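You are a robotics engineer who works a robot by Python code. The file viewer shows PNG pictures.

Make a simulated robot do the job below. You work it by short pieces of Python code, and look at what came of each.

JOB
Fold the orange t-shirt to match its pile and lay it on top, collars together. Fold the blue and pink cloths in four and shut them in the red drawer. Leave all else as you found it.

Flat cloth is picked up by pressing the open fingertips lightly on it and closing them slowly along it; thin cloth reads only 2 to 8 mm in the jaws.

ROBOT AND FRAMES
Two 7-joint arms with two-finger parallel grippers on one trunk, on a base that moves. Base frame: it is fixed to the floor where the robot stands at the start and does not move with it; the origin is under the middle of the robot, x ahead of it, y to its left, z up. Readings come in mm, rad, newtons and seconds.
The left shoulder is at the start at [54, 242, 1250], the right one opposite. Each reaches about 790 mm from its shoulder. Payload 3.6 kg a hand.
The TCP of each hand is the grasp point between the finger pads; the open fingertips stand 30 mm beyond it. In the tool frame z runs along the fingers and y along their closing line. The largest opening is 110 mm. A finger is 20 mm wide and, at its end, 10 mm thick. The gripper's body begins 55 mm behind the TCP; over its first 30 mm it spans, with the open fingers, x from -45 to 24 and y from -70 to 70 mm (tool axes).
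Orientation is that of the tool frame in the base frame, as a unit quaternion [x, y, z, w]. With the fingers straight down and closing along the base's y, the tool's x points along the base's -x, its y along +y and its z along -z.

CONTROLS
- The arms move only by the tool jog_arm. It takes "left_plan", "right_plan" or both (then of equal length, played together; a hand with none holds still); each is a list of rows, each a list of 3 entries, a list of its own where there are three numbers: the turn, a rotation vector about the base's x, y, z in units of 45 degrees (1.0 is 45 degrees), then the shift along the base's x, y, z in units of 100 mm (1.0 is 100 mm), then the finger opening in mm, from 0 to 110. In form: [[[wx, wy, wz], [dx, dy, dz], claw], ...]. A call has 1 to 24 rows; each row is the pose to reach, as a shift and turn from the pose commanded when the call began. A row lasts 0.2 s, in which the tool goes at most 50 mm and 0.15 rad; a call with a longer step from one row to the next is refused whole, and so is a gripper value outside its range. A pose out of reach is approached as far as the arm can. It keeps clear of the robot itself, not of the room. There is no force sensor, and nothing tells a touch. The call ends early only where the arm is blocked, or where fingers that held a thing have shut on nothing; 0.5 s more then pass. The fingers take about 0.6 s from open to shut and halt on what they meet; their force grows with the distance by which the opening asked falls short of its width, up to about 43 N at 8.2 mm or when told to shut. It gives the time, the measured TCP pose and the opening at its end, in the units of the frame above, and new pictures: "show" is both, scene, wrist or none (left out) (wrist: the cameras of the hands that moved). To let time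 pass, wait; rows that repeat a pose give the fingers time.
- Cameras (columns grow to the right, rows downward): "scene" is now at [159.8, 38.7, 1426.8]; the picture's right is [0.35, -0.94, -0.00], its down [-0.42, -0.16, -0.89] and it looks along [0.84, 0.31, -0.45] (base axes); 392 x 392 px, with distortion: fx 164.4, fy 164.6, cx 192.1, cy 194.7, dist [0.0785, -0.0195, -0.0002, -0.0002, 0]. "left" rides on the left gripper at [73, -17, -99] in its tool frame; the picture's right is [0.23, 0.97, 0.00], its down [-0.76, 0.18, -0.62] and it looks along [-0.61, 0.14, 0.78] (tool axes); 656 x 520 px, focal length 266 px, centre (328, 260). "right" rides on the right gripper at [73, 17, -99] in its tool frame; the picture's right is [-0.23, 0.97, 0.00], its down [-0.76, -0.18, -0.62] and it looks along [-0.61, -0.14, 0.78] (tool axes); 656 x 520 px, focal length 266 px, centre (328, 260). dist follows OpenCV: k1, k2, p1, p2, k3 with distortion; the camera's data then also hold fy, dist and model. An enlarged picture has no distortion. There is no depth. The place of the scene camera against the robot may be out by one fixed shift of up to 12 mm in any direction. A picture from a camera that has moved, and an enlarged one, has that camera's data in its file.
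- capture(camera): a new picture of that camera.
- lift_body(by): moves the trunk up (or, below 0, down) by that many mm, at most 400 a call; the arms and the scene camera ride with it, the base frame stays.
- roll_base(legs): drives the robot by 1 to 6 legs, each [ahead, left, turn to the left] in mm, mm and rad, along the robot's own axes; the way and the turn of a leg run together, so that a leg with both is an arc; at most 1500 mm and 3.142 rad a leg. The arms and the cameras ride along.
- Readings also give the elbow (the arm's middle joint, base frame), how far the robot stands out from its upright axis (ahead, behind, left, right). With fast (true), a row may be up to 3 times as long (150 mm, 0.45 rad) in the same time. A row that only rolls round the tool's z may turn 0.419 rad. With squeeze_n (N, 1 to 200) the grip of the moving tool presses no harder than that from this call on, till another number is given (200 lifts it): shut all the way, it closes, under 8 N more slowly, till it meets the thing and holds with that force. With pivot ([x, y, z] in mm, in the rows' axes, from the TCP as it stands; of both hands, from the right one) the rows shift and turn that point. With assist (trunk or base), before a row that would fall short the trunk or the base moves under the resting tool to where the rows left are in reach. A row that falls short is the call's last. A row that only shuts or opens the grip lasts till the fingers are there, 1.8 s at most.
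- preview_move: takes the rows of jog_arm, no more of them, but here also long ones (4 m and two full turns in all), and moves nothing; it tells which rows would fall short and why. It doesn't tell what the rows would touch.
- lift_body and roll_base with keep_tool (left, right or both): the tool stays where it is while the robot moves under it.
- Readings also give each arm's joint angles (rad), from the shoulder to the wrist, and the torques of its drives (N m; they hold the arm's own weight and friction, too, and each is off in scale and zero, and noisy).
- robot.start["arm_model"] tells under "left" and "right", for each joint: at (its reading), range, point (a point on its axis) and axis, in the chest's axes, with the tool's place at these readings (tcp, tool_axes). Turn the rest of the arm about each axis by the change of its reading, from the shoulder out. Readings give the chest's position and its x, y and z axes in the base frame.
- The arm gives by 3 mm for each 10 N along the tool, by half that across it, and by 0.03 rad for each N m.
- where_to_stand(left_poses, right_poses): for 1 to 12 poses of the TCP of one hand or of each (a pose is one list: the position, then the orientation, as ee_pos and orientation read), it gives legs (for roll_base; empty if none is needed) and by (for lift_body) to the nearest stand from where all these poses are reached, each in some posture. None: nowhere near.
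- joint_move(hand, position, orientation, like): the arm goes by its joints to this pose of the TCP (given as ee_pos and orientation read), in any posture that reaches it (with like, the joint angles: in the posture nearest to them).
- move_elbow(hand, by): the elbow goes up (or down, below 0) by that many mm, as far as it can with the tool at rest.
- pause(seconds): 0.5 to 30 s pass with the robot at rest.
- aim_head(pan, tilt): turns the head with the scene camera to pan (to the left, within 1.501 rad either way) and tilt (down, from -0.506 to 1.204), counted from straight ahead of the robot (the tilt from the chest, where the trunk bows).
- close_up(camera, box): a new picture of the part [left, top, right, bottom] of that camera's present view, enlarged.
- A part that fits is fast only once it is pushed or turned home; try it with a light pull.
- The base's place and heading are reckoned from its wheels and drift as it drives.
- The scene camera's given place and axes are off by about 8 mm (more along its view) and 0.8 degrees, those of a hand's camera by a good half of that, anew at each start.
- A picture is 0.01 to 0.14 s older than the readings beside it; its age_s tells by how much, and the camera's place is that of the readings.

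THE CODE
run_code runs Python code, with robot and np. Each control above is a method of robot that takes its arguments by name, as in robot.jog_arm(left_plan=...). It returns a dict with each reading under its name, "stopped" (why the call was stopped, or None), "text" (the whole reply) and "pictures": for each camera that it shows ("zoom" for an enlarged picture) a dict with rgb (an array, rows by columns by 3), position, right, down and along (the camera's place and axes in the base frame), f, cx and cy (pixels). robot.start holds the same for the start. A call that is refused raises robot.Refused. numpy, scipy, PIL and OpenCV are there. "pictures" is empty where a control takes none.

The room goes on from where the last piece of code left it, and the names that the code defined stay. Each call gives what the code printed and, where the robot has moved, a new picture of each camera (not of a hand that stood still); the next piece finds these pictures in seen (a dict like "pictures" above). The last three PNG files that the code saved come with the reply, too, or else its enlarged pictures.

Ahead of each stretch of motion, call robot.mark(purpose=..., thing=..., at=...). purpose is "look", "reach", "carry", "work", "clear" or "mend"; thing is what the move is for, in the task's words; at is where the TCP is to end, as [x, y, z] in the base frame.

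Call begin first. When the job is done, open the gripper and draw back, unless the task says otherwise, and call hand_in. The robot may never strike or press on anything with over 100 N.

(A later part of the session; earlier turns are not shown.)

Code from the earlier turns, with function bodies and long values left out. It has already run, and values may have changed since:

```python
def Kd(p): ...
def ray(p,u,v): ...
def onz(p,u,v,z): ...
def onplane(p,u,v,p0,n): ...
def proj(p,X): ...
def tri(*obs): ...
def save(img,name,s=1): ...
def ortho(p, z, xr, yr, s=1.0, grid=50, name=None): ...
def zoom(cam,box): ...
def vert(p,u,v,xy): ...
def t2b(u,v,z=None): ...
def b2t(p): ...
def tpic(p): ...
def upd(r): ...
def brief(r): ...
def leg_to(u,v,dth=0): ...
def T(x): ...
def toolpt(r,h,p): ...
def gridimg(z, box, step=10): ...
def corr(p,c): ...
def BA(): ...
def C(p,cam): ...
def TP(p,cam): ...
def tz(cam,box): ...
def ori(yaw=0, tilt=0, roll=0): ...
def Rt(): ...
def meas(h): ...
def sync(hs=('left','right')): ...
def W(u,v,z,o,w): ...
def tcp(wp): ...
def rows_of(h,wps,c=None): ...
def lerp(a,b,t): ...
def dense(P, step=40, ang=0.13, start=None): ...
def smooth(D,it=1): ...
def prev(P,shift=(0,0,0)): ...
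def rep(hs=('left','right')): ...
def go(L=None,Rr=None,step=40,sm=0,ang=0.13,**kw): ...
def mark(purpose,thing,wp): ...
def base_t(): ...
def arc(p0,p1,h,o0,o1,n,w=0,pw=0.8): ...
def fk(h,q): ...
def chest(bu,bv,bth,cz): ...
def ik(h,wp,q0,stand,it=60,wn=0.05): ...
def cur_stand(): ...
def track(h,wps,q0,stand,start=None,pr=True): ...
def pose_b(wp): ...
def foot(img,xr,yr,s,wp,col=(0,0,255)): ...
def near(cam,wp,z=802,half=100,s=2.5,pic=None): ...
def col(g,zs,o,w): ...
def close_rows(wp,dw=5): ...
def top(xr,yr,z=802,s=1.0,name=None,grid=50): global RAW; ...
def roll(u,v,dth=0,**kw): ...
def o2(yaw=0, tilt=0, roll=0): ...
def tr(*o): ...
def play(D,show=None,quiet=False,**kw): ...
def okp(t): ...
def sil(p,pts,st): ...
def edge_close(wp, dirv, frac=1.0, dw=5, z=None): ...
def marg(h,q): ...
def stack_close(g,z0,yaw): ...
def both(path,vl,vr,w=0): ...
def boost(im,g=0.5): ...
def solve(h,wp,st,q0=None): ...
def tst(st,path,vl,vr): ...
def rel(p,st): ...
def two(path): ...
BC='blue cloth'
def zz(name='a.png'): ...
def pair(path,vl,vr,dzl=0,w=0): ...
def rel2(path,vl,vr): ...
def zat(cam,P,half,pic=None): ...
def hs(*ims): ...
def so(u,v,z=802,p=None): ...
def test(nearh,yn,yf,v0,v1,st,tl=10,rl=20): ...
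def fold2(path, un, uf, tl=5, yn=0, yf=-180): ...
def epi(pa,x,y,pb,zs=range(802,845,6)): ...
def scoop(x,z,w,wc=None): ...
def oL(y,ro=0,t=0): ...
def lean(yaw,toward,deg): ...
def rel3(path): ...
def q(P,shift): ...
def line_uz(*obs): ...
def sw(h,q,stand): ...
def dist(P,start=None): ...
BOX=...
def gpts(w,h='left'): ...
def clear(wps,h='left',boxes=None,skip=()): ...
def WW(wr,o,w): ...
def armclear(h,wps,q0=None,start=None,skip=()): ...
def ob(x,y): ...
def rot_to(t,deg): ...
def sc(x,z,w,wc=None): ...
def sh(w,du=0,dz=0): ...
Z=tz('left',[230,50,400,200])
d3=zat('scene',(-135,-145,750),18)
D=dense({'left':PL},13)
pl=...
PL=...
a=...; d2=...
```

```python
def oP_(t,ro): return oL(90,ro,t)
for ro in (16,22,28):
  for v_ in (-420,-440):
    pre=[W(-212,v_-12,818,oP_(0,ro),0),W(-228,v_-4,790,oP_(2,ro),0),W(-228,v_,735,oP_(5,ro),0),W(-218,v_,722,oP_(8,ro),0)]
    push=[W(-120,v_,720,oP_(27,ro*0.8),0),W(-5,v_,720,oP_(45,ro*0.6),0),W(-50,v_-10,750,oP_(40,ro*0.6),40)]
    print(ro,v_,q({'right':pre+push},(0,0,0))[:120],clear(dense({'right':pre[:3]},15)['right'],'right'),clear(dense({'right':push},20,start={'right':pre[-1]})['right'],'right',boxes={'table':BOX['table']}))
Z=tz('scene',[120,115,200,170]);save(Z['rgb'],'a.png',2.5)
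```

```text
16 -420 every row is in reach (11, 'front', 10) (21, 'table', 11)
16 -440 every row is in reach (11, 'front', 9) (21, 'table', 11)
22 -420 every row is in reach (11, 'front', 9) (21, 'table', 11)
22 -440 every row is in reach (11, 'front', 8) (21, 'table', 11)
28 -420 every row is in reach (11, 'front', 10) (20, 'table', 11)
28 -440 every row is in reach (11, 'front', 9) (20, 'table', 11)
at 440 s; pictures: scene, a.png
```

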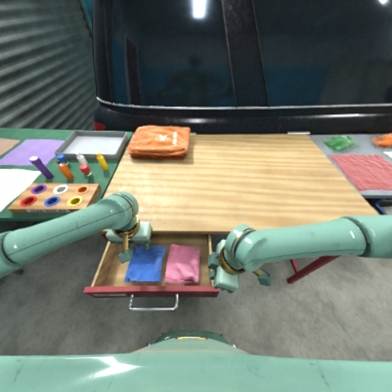

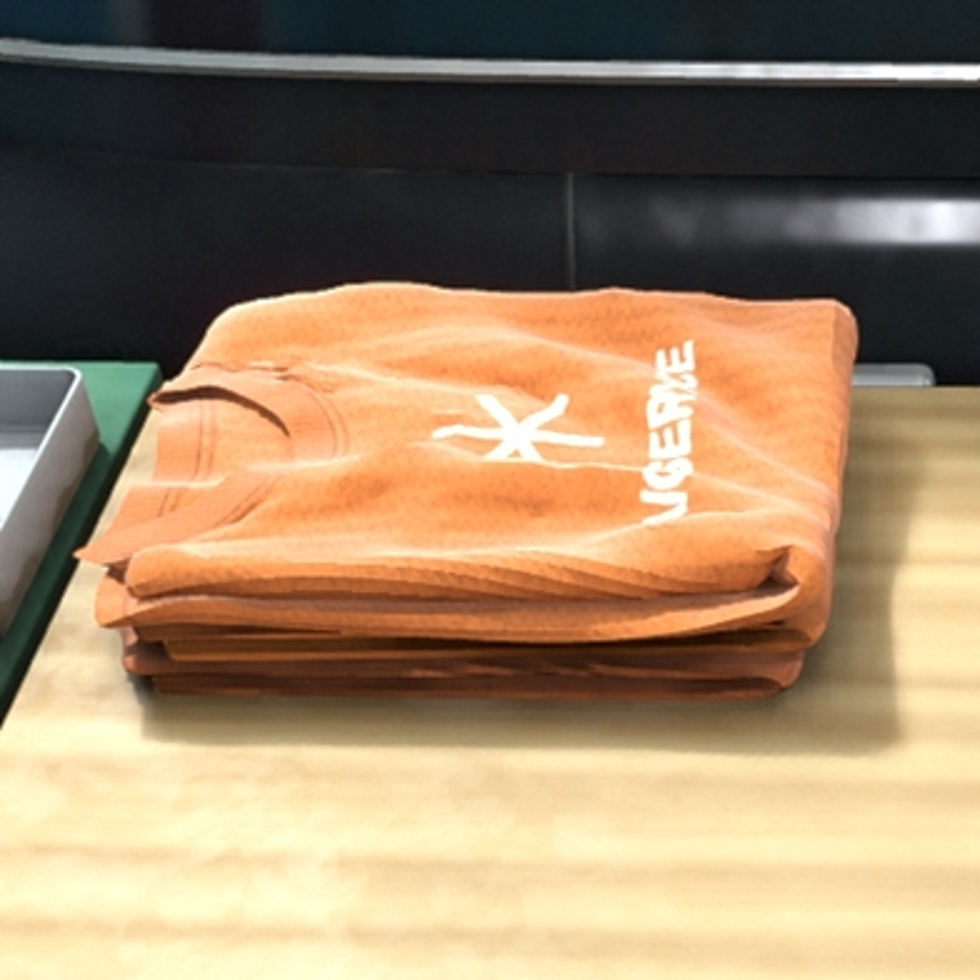

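```python
ro=18;v_=-415
pre=[W(-212,v_-22,820,oP_(0,ro),0),W(-231,v_-6,790,oP_(2,ro),0),W(-231,v_,738,oP_(5,ro),0),W(-220,v_,722,oP_(8,ro),0)]
PL=[W(-88,-195,860,o2(-5,0),55),W(-88,-160,885,o2(-12,0),70),W(-88,-130,905,o2(-18,0),85),W(-88,-115,912,o2(-20,0),90)]
D=dense({'left':PL,'right':pre},28)
push=[W(-205,v_,721,oP_(11,ro),0),W(-120,v_,720,oP_(28,ro*0.8),0),W(-30,v_,720,oP_(43,ro*0.6),0)]
if okp(prev({'left':PL+[PL[-1]]*3,'right':pre+push})):
    mark('reach','red drawer',pre[-1])
    r=play(D)
    mark('work','red drawer',W(-3,v_,720,oP_(45,10),0))
    r=play(dense({'right':push},14),show='wrist')
    b=zat('right',(-15,-470,740),150);d2=zat('scene',(-15,-275,740),55)
    save(hs(b['rgb'],d2['rgb']),'a.png',1.5)
```

```text
every row is in reach
left tip [ -87.6 -115.1  911.5] err [ 0.4 -0.1 -0.5] rot [ 0.1  0.1 -0.1] w 89.9 tq [10.69, 4.53, 6.32, 0.7, -0.16, -0.08, -0.03] elb [-278.  104. 1126.]
right tip [-220.2 -414.8  722.8] err [-0.2  0.2  0.8] rot [ 0.1 -0.   0.4] w 0.0 tq [7.58, -1.39, 4.65, 4.56, -0.16, 0.08, 0.04] elb [-213. -756. 1022.]
right tip [ -37.7 -414.4  717.1] err [-7.7  0.6 -2.9] rot [0.3 1.7 0.2] w 0.0 tq [19.56, -0.8, 11.76, 1.69, -2.87, -2.14, -0.18] elb [-199. -712. 1016.]
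at 445 s; pictures: scene, right, left, a.png
```

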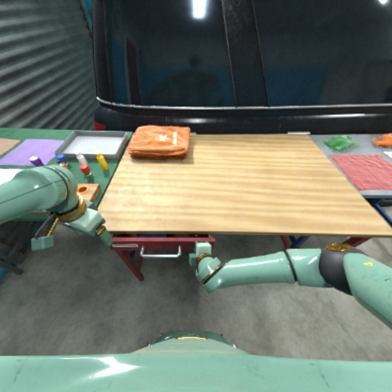

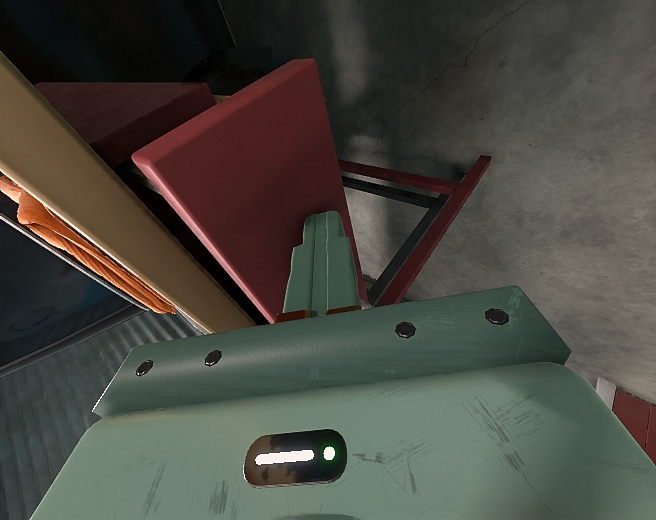

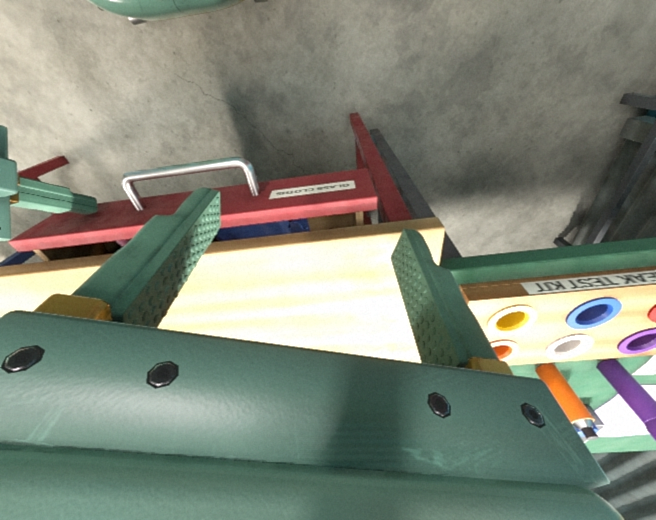

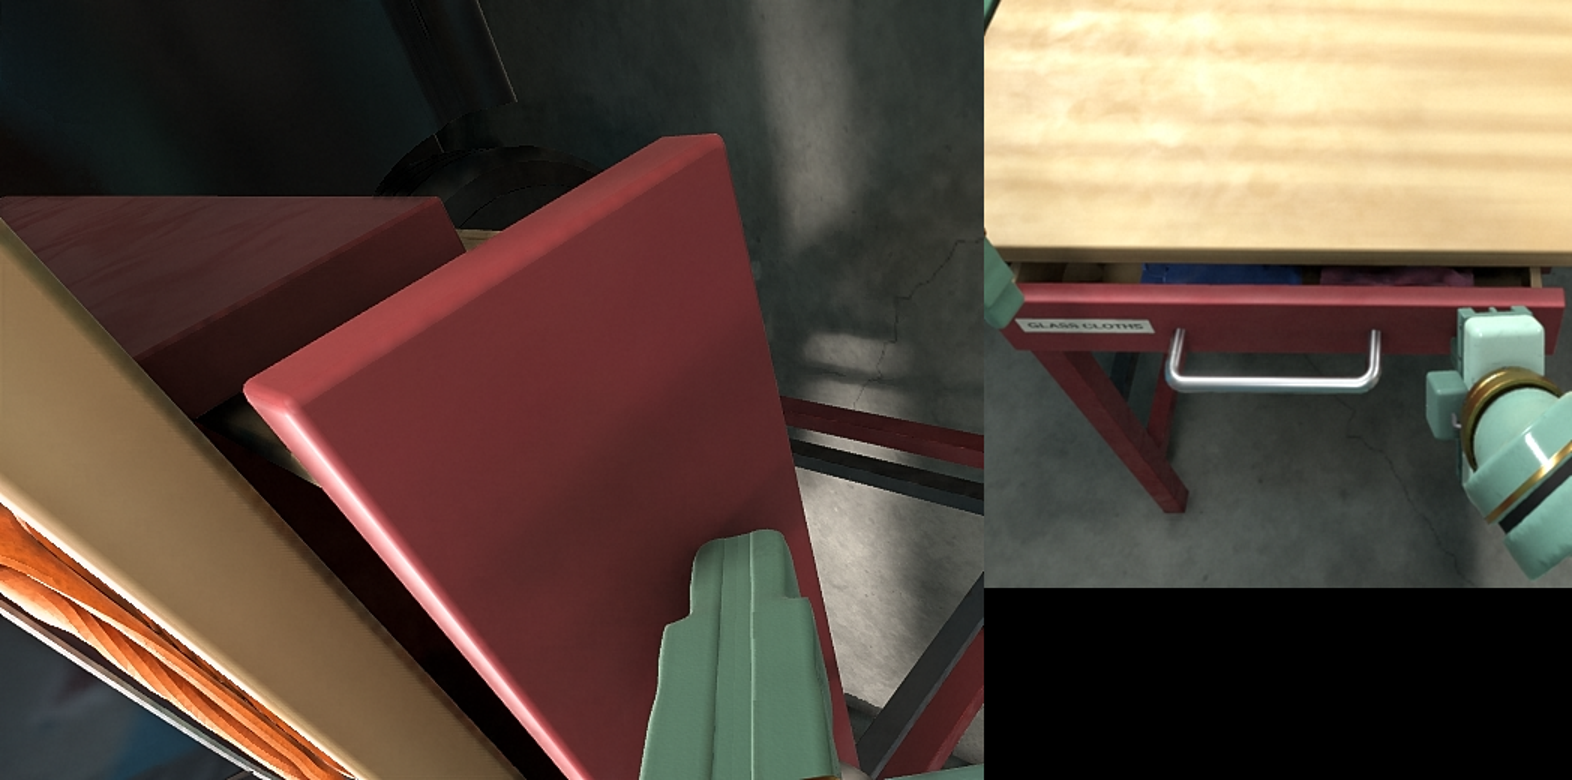

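```python
ub=onz(d2,(1275-984)/1.5,383/1.5,724)[0]; pl=TP(seen['left'],'left'); print(ub,line_uz((d2,(1275-984)/1.5,383/1.5),(pl,185,169)))
rem=-36.5-ub;print('remaining',rem)
oE=oP_(44,10.5)
tgt=-30+rem
r=play({'right':[W(u,v_,720,oE,0) for u in np.linspace(-30,tgt-2,5)[1:]]})
e0=meas('right')[0][0]
r=play({'right':[W(tgt+3,v_,720,oE,0)]*2},show='wrist')
print('moved',meas('right')[0][0]-e0)
b=zat('right',(5,-470,740),150);d2=zat('scene',(-15,-275,740),55)
save(hs(b['rgb'],d2['rgb']),'a.png',1.5)
```

```text
[-71.8 730.2] [ 0. -0.]
-69.3728394663303 [-71.79655813 730.23730498]
remaining 32.872839466330305
right tip [  -6.9 -414.7  717. ] err [-7.8  0.3 -3. ] rot [ 0.2  1.5 -0.1] w 0.0 tq [20.95, -1.37, 11.68, 0.92, -3.09, -2.05, -0.14] elb [-191. -703. 1021.]
right tip [  -2.9 -414.4  716.9] err [-8.7  0.6 -3.1] rot [0.1 1.5 0. ] w 0.0 tq [21.61, -1.1, 12.61, 0.65, -3.05, -2.22, -0.11] elb [-190. -702. 1022.]
moved 4.029503733386406
at 447 s; pictures: scene, right, a.png
```

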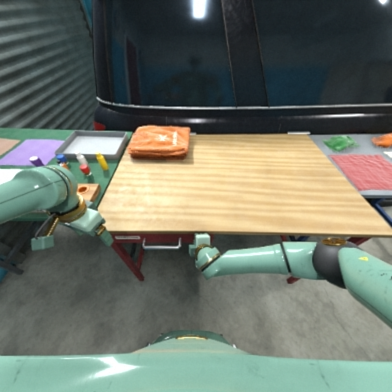

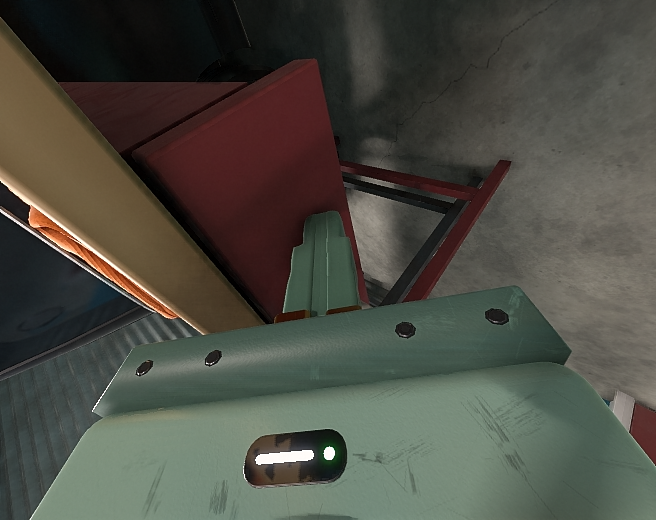

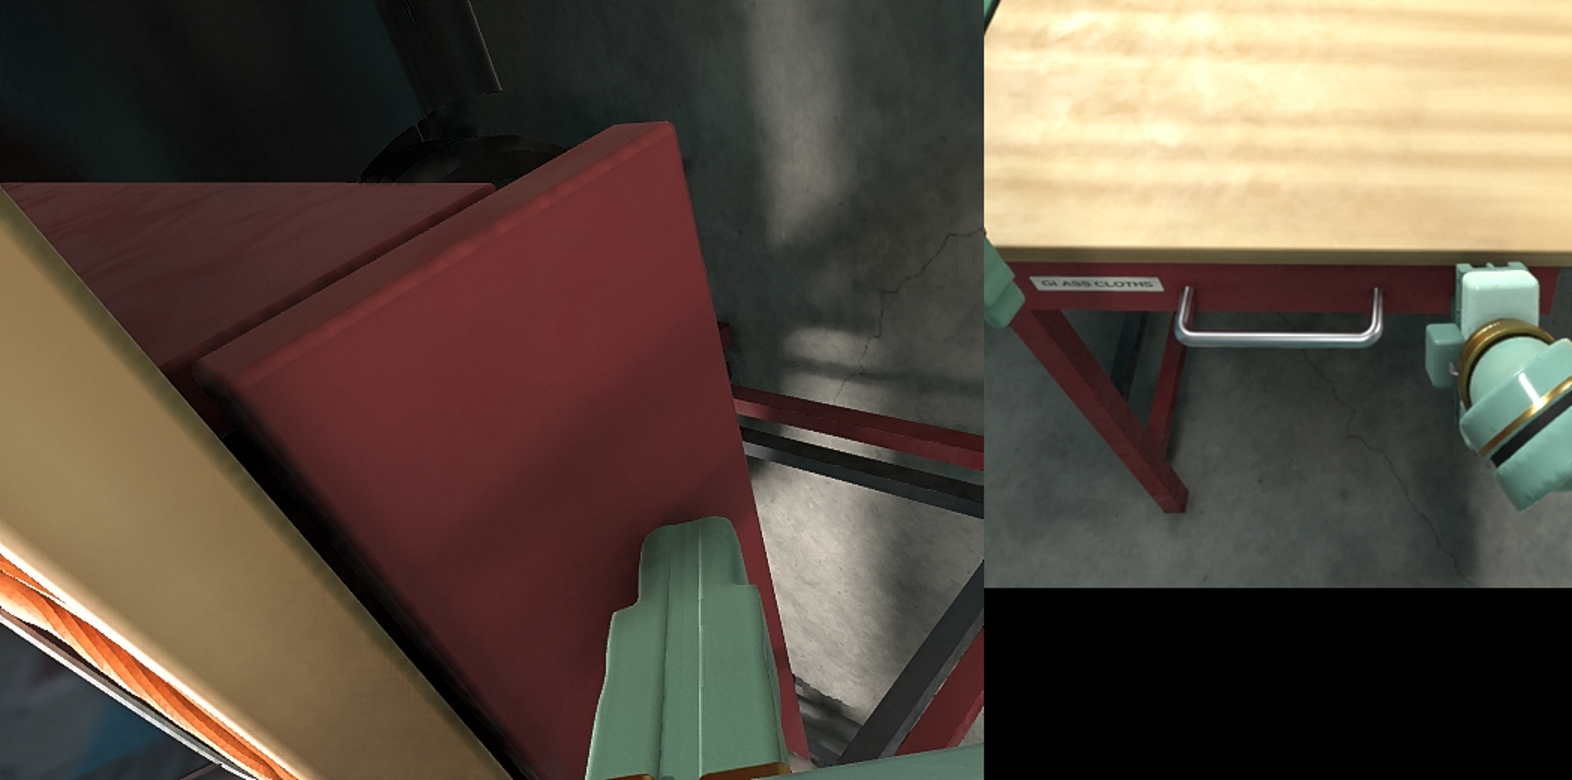

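```python
e0=meas('right')[0][0]
r=play({'right':[W(tgt+6,v_,720,oE,0)]*2})
mv=meas('right')[0][0]-e0;print('moved',mv)
if mv<1.5:
    PR=[W(-10,v_,720,oE,0),W(-45,v_-15,738,oP_(40,12),25),W(-80,v_-50,790,oP_(25,12),70),W(-95,v_-95,860,oP_(10,8),90)]
    D=smooth(dense({'right':PR},35));print(clear(D['right'][2:],'right',boxes={'table':BOX['table']}))
    if okp(prev(D)):
        mark('clear','red drawer',PR[-1])
        r=play(D,show='both')
        d2=zat('scene',(-15,-275,740),55);pl=TP(robot.capture(camera='left')['pictures']['left'],'left')
        Zl=zat('left',(-10,-200,740),130)
        save(hs(d2['rgb'],Zl['rgb']),'a.png',1.7)
```

```text
right tip [  -2.9 -414.4  716.9] err [-11.8   0.6  -3.1] rot [ 0.2  1.7 -0. ] w 0.0 tq [24.62, -0.55, 14.42, -0.37, -3.62, -2.56, -0.16] elb [-190. -701. 1023.]
moved -0.06295530186801557
(32, 'table', 0)
every row is in reach
right tip [ -95.6 -509.5  861.8] err [-0.6  0.5  1.8] rot [0.6 0.  0.1] w 90.2 tq [12.11, 0.93, 7.0, 2.22, -0.07, -0.05, 0.08] elb [-170. -822. 1142.]
at 450 s; pictures: scene, right, a.png
```

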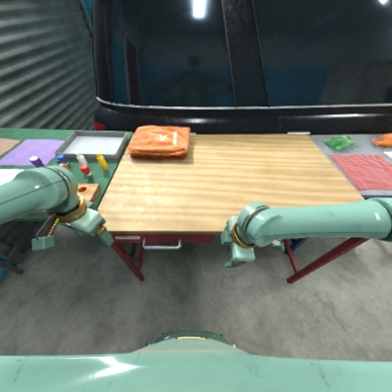

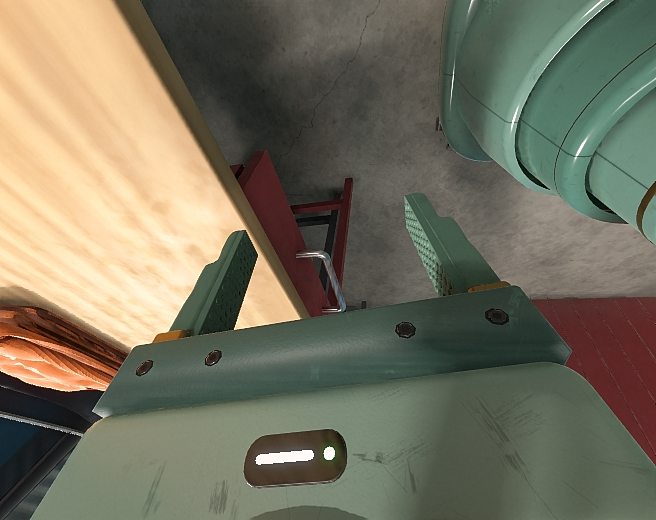

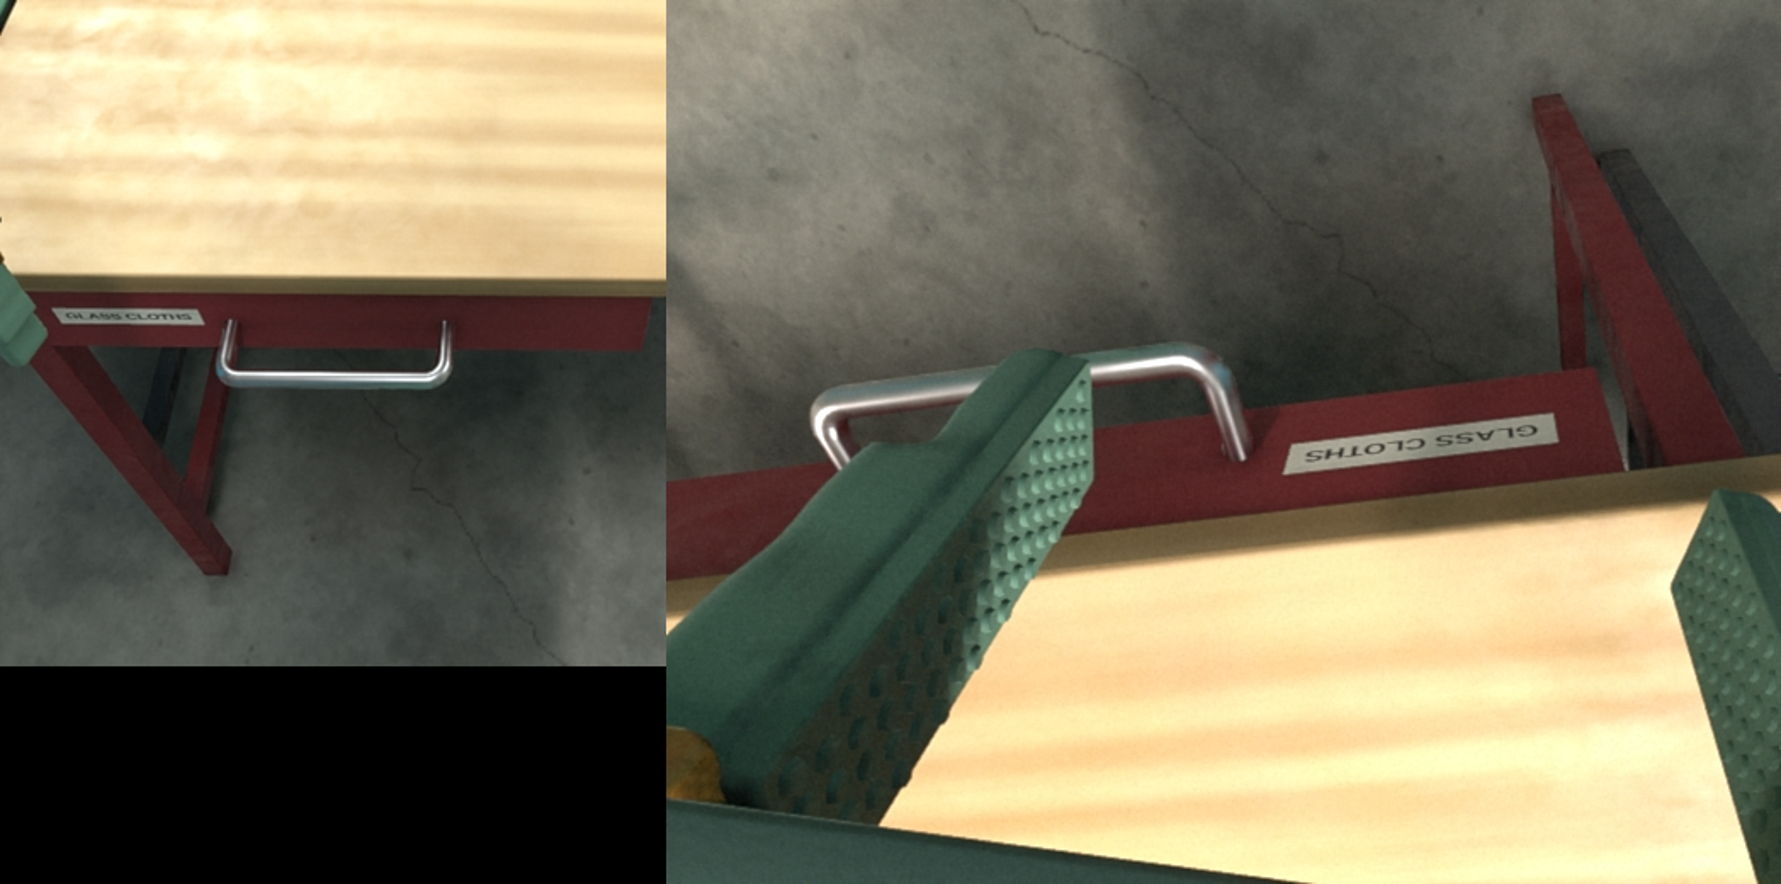

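```python
s0=robot.start['pictures']['scene']['rgb']; s1=robot.capture(camera='scene')['pictures']['scene']['rgb']
save(hs(s0,s1),'a.png',2.2)
save(hs(tz('scene',[0,110,130,240])['rgb'],tz('scene',[120,110,200,190])['rgb'],tz('scene',[292,110,392,210])['rgb']),'b.png',1.5)
print(tr((d2,230/1.7,322/1.7),(Zl,(1240-666.4)/1.7,458/1.7)))
```

```text
[   1.3 -199.9  731.2] [0.2, 0.2]
[   1.26565085 -199.88884534  731.15356432]
at 450 s; pictures: a.png, b.png
```

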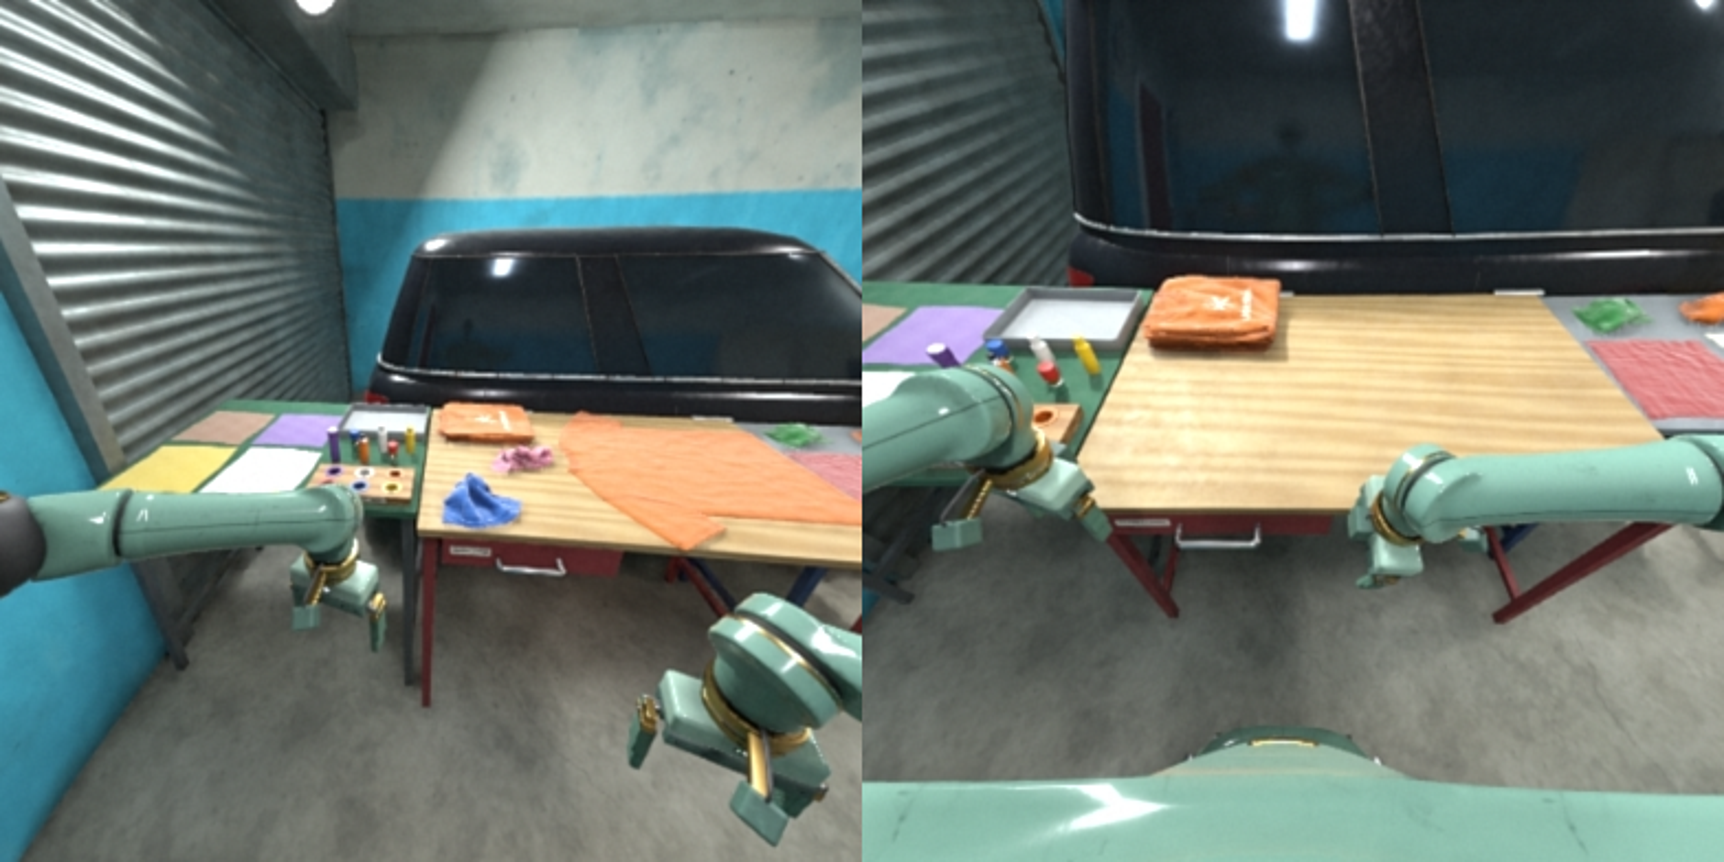

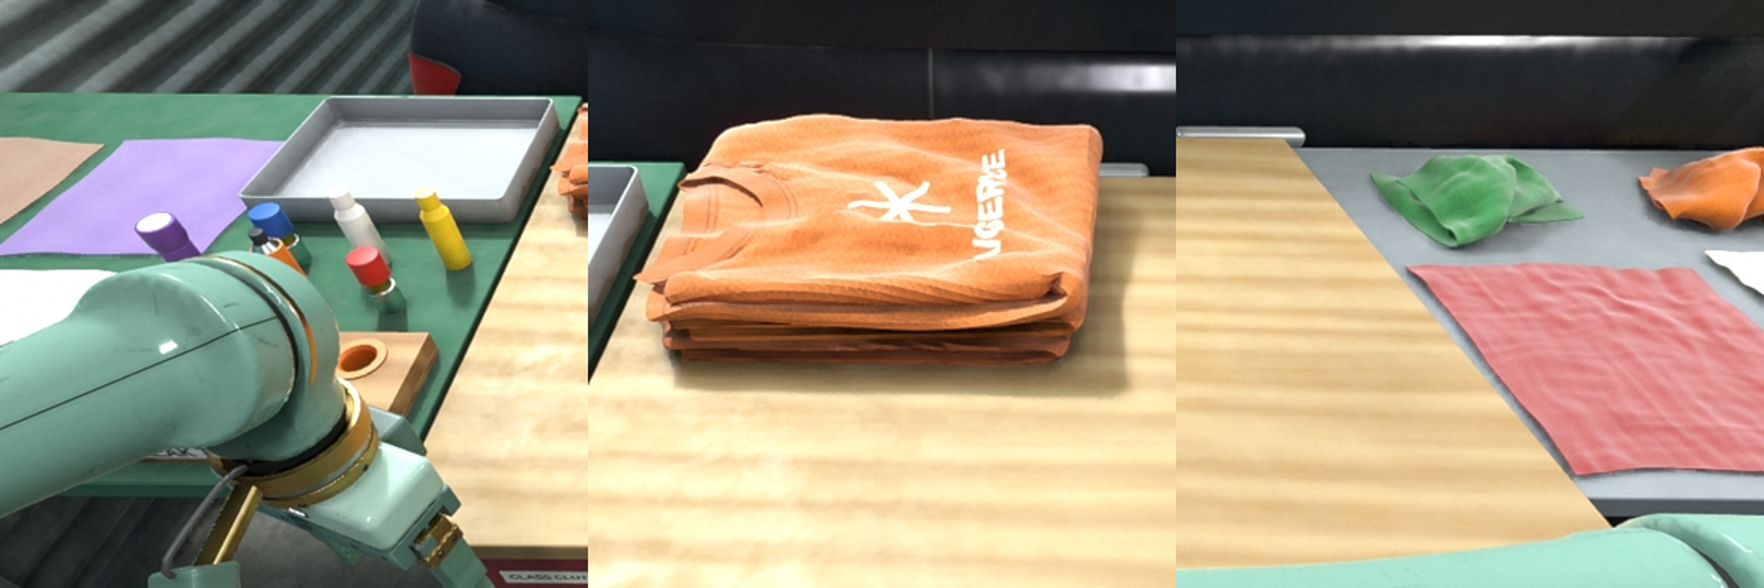

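Request:
hand_in()

```text
Handed in.
```

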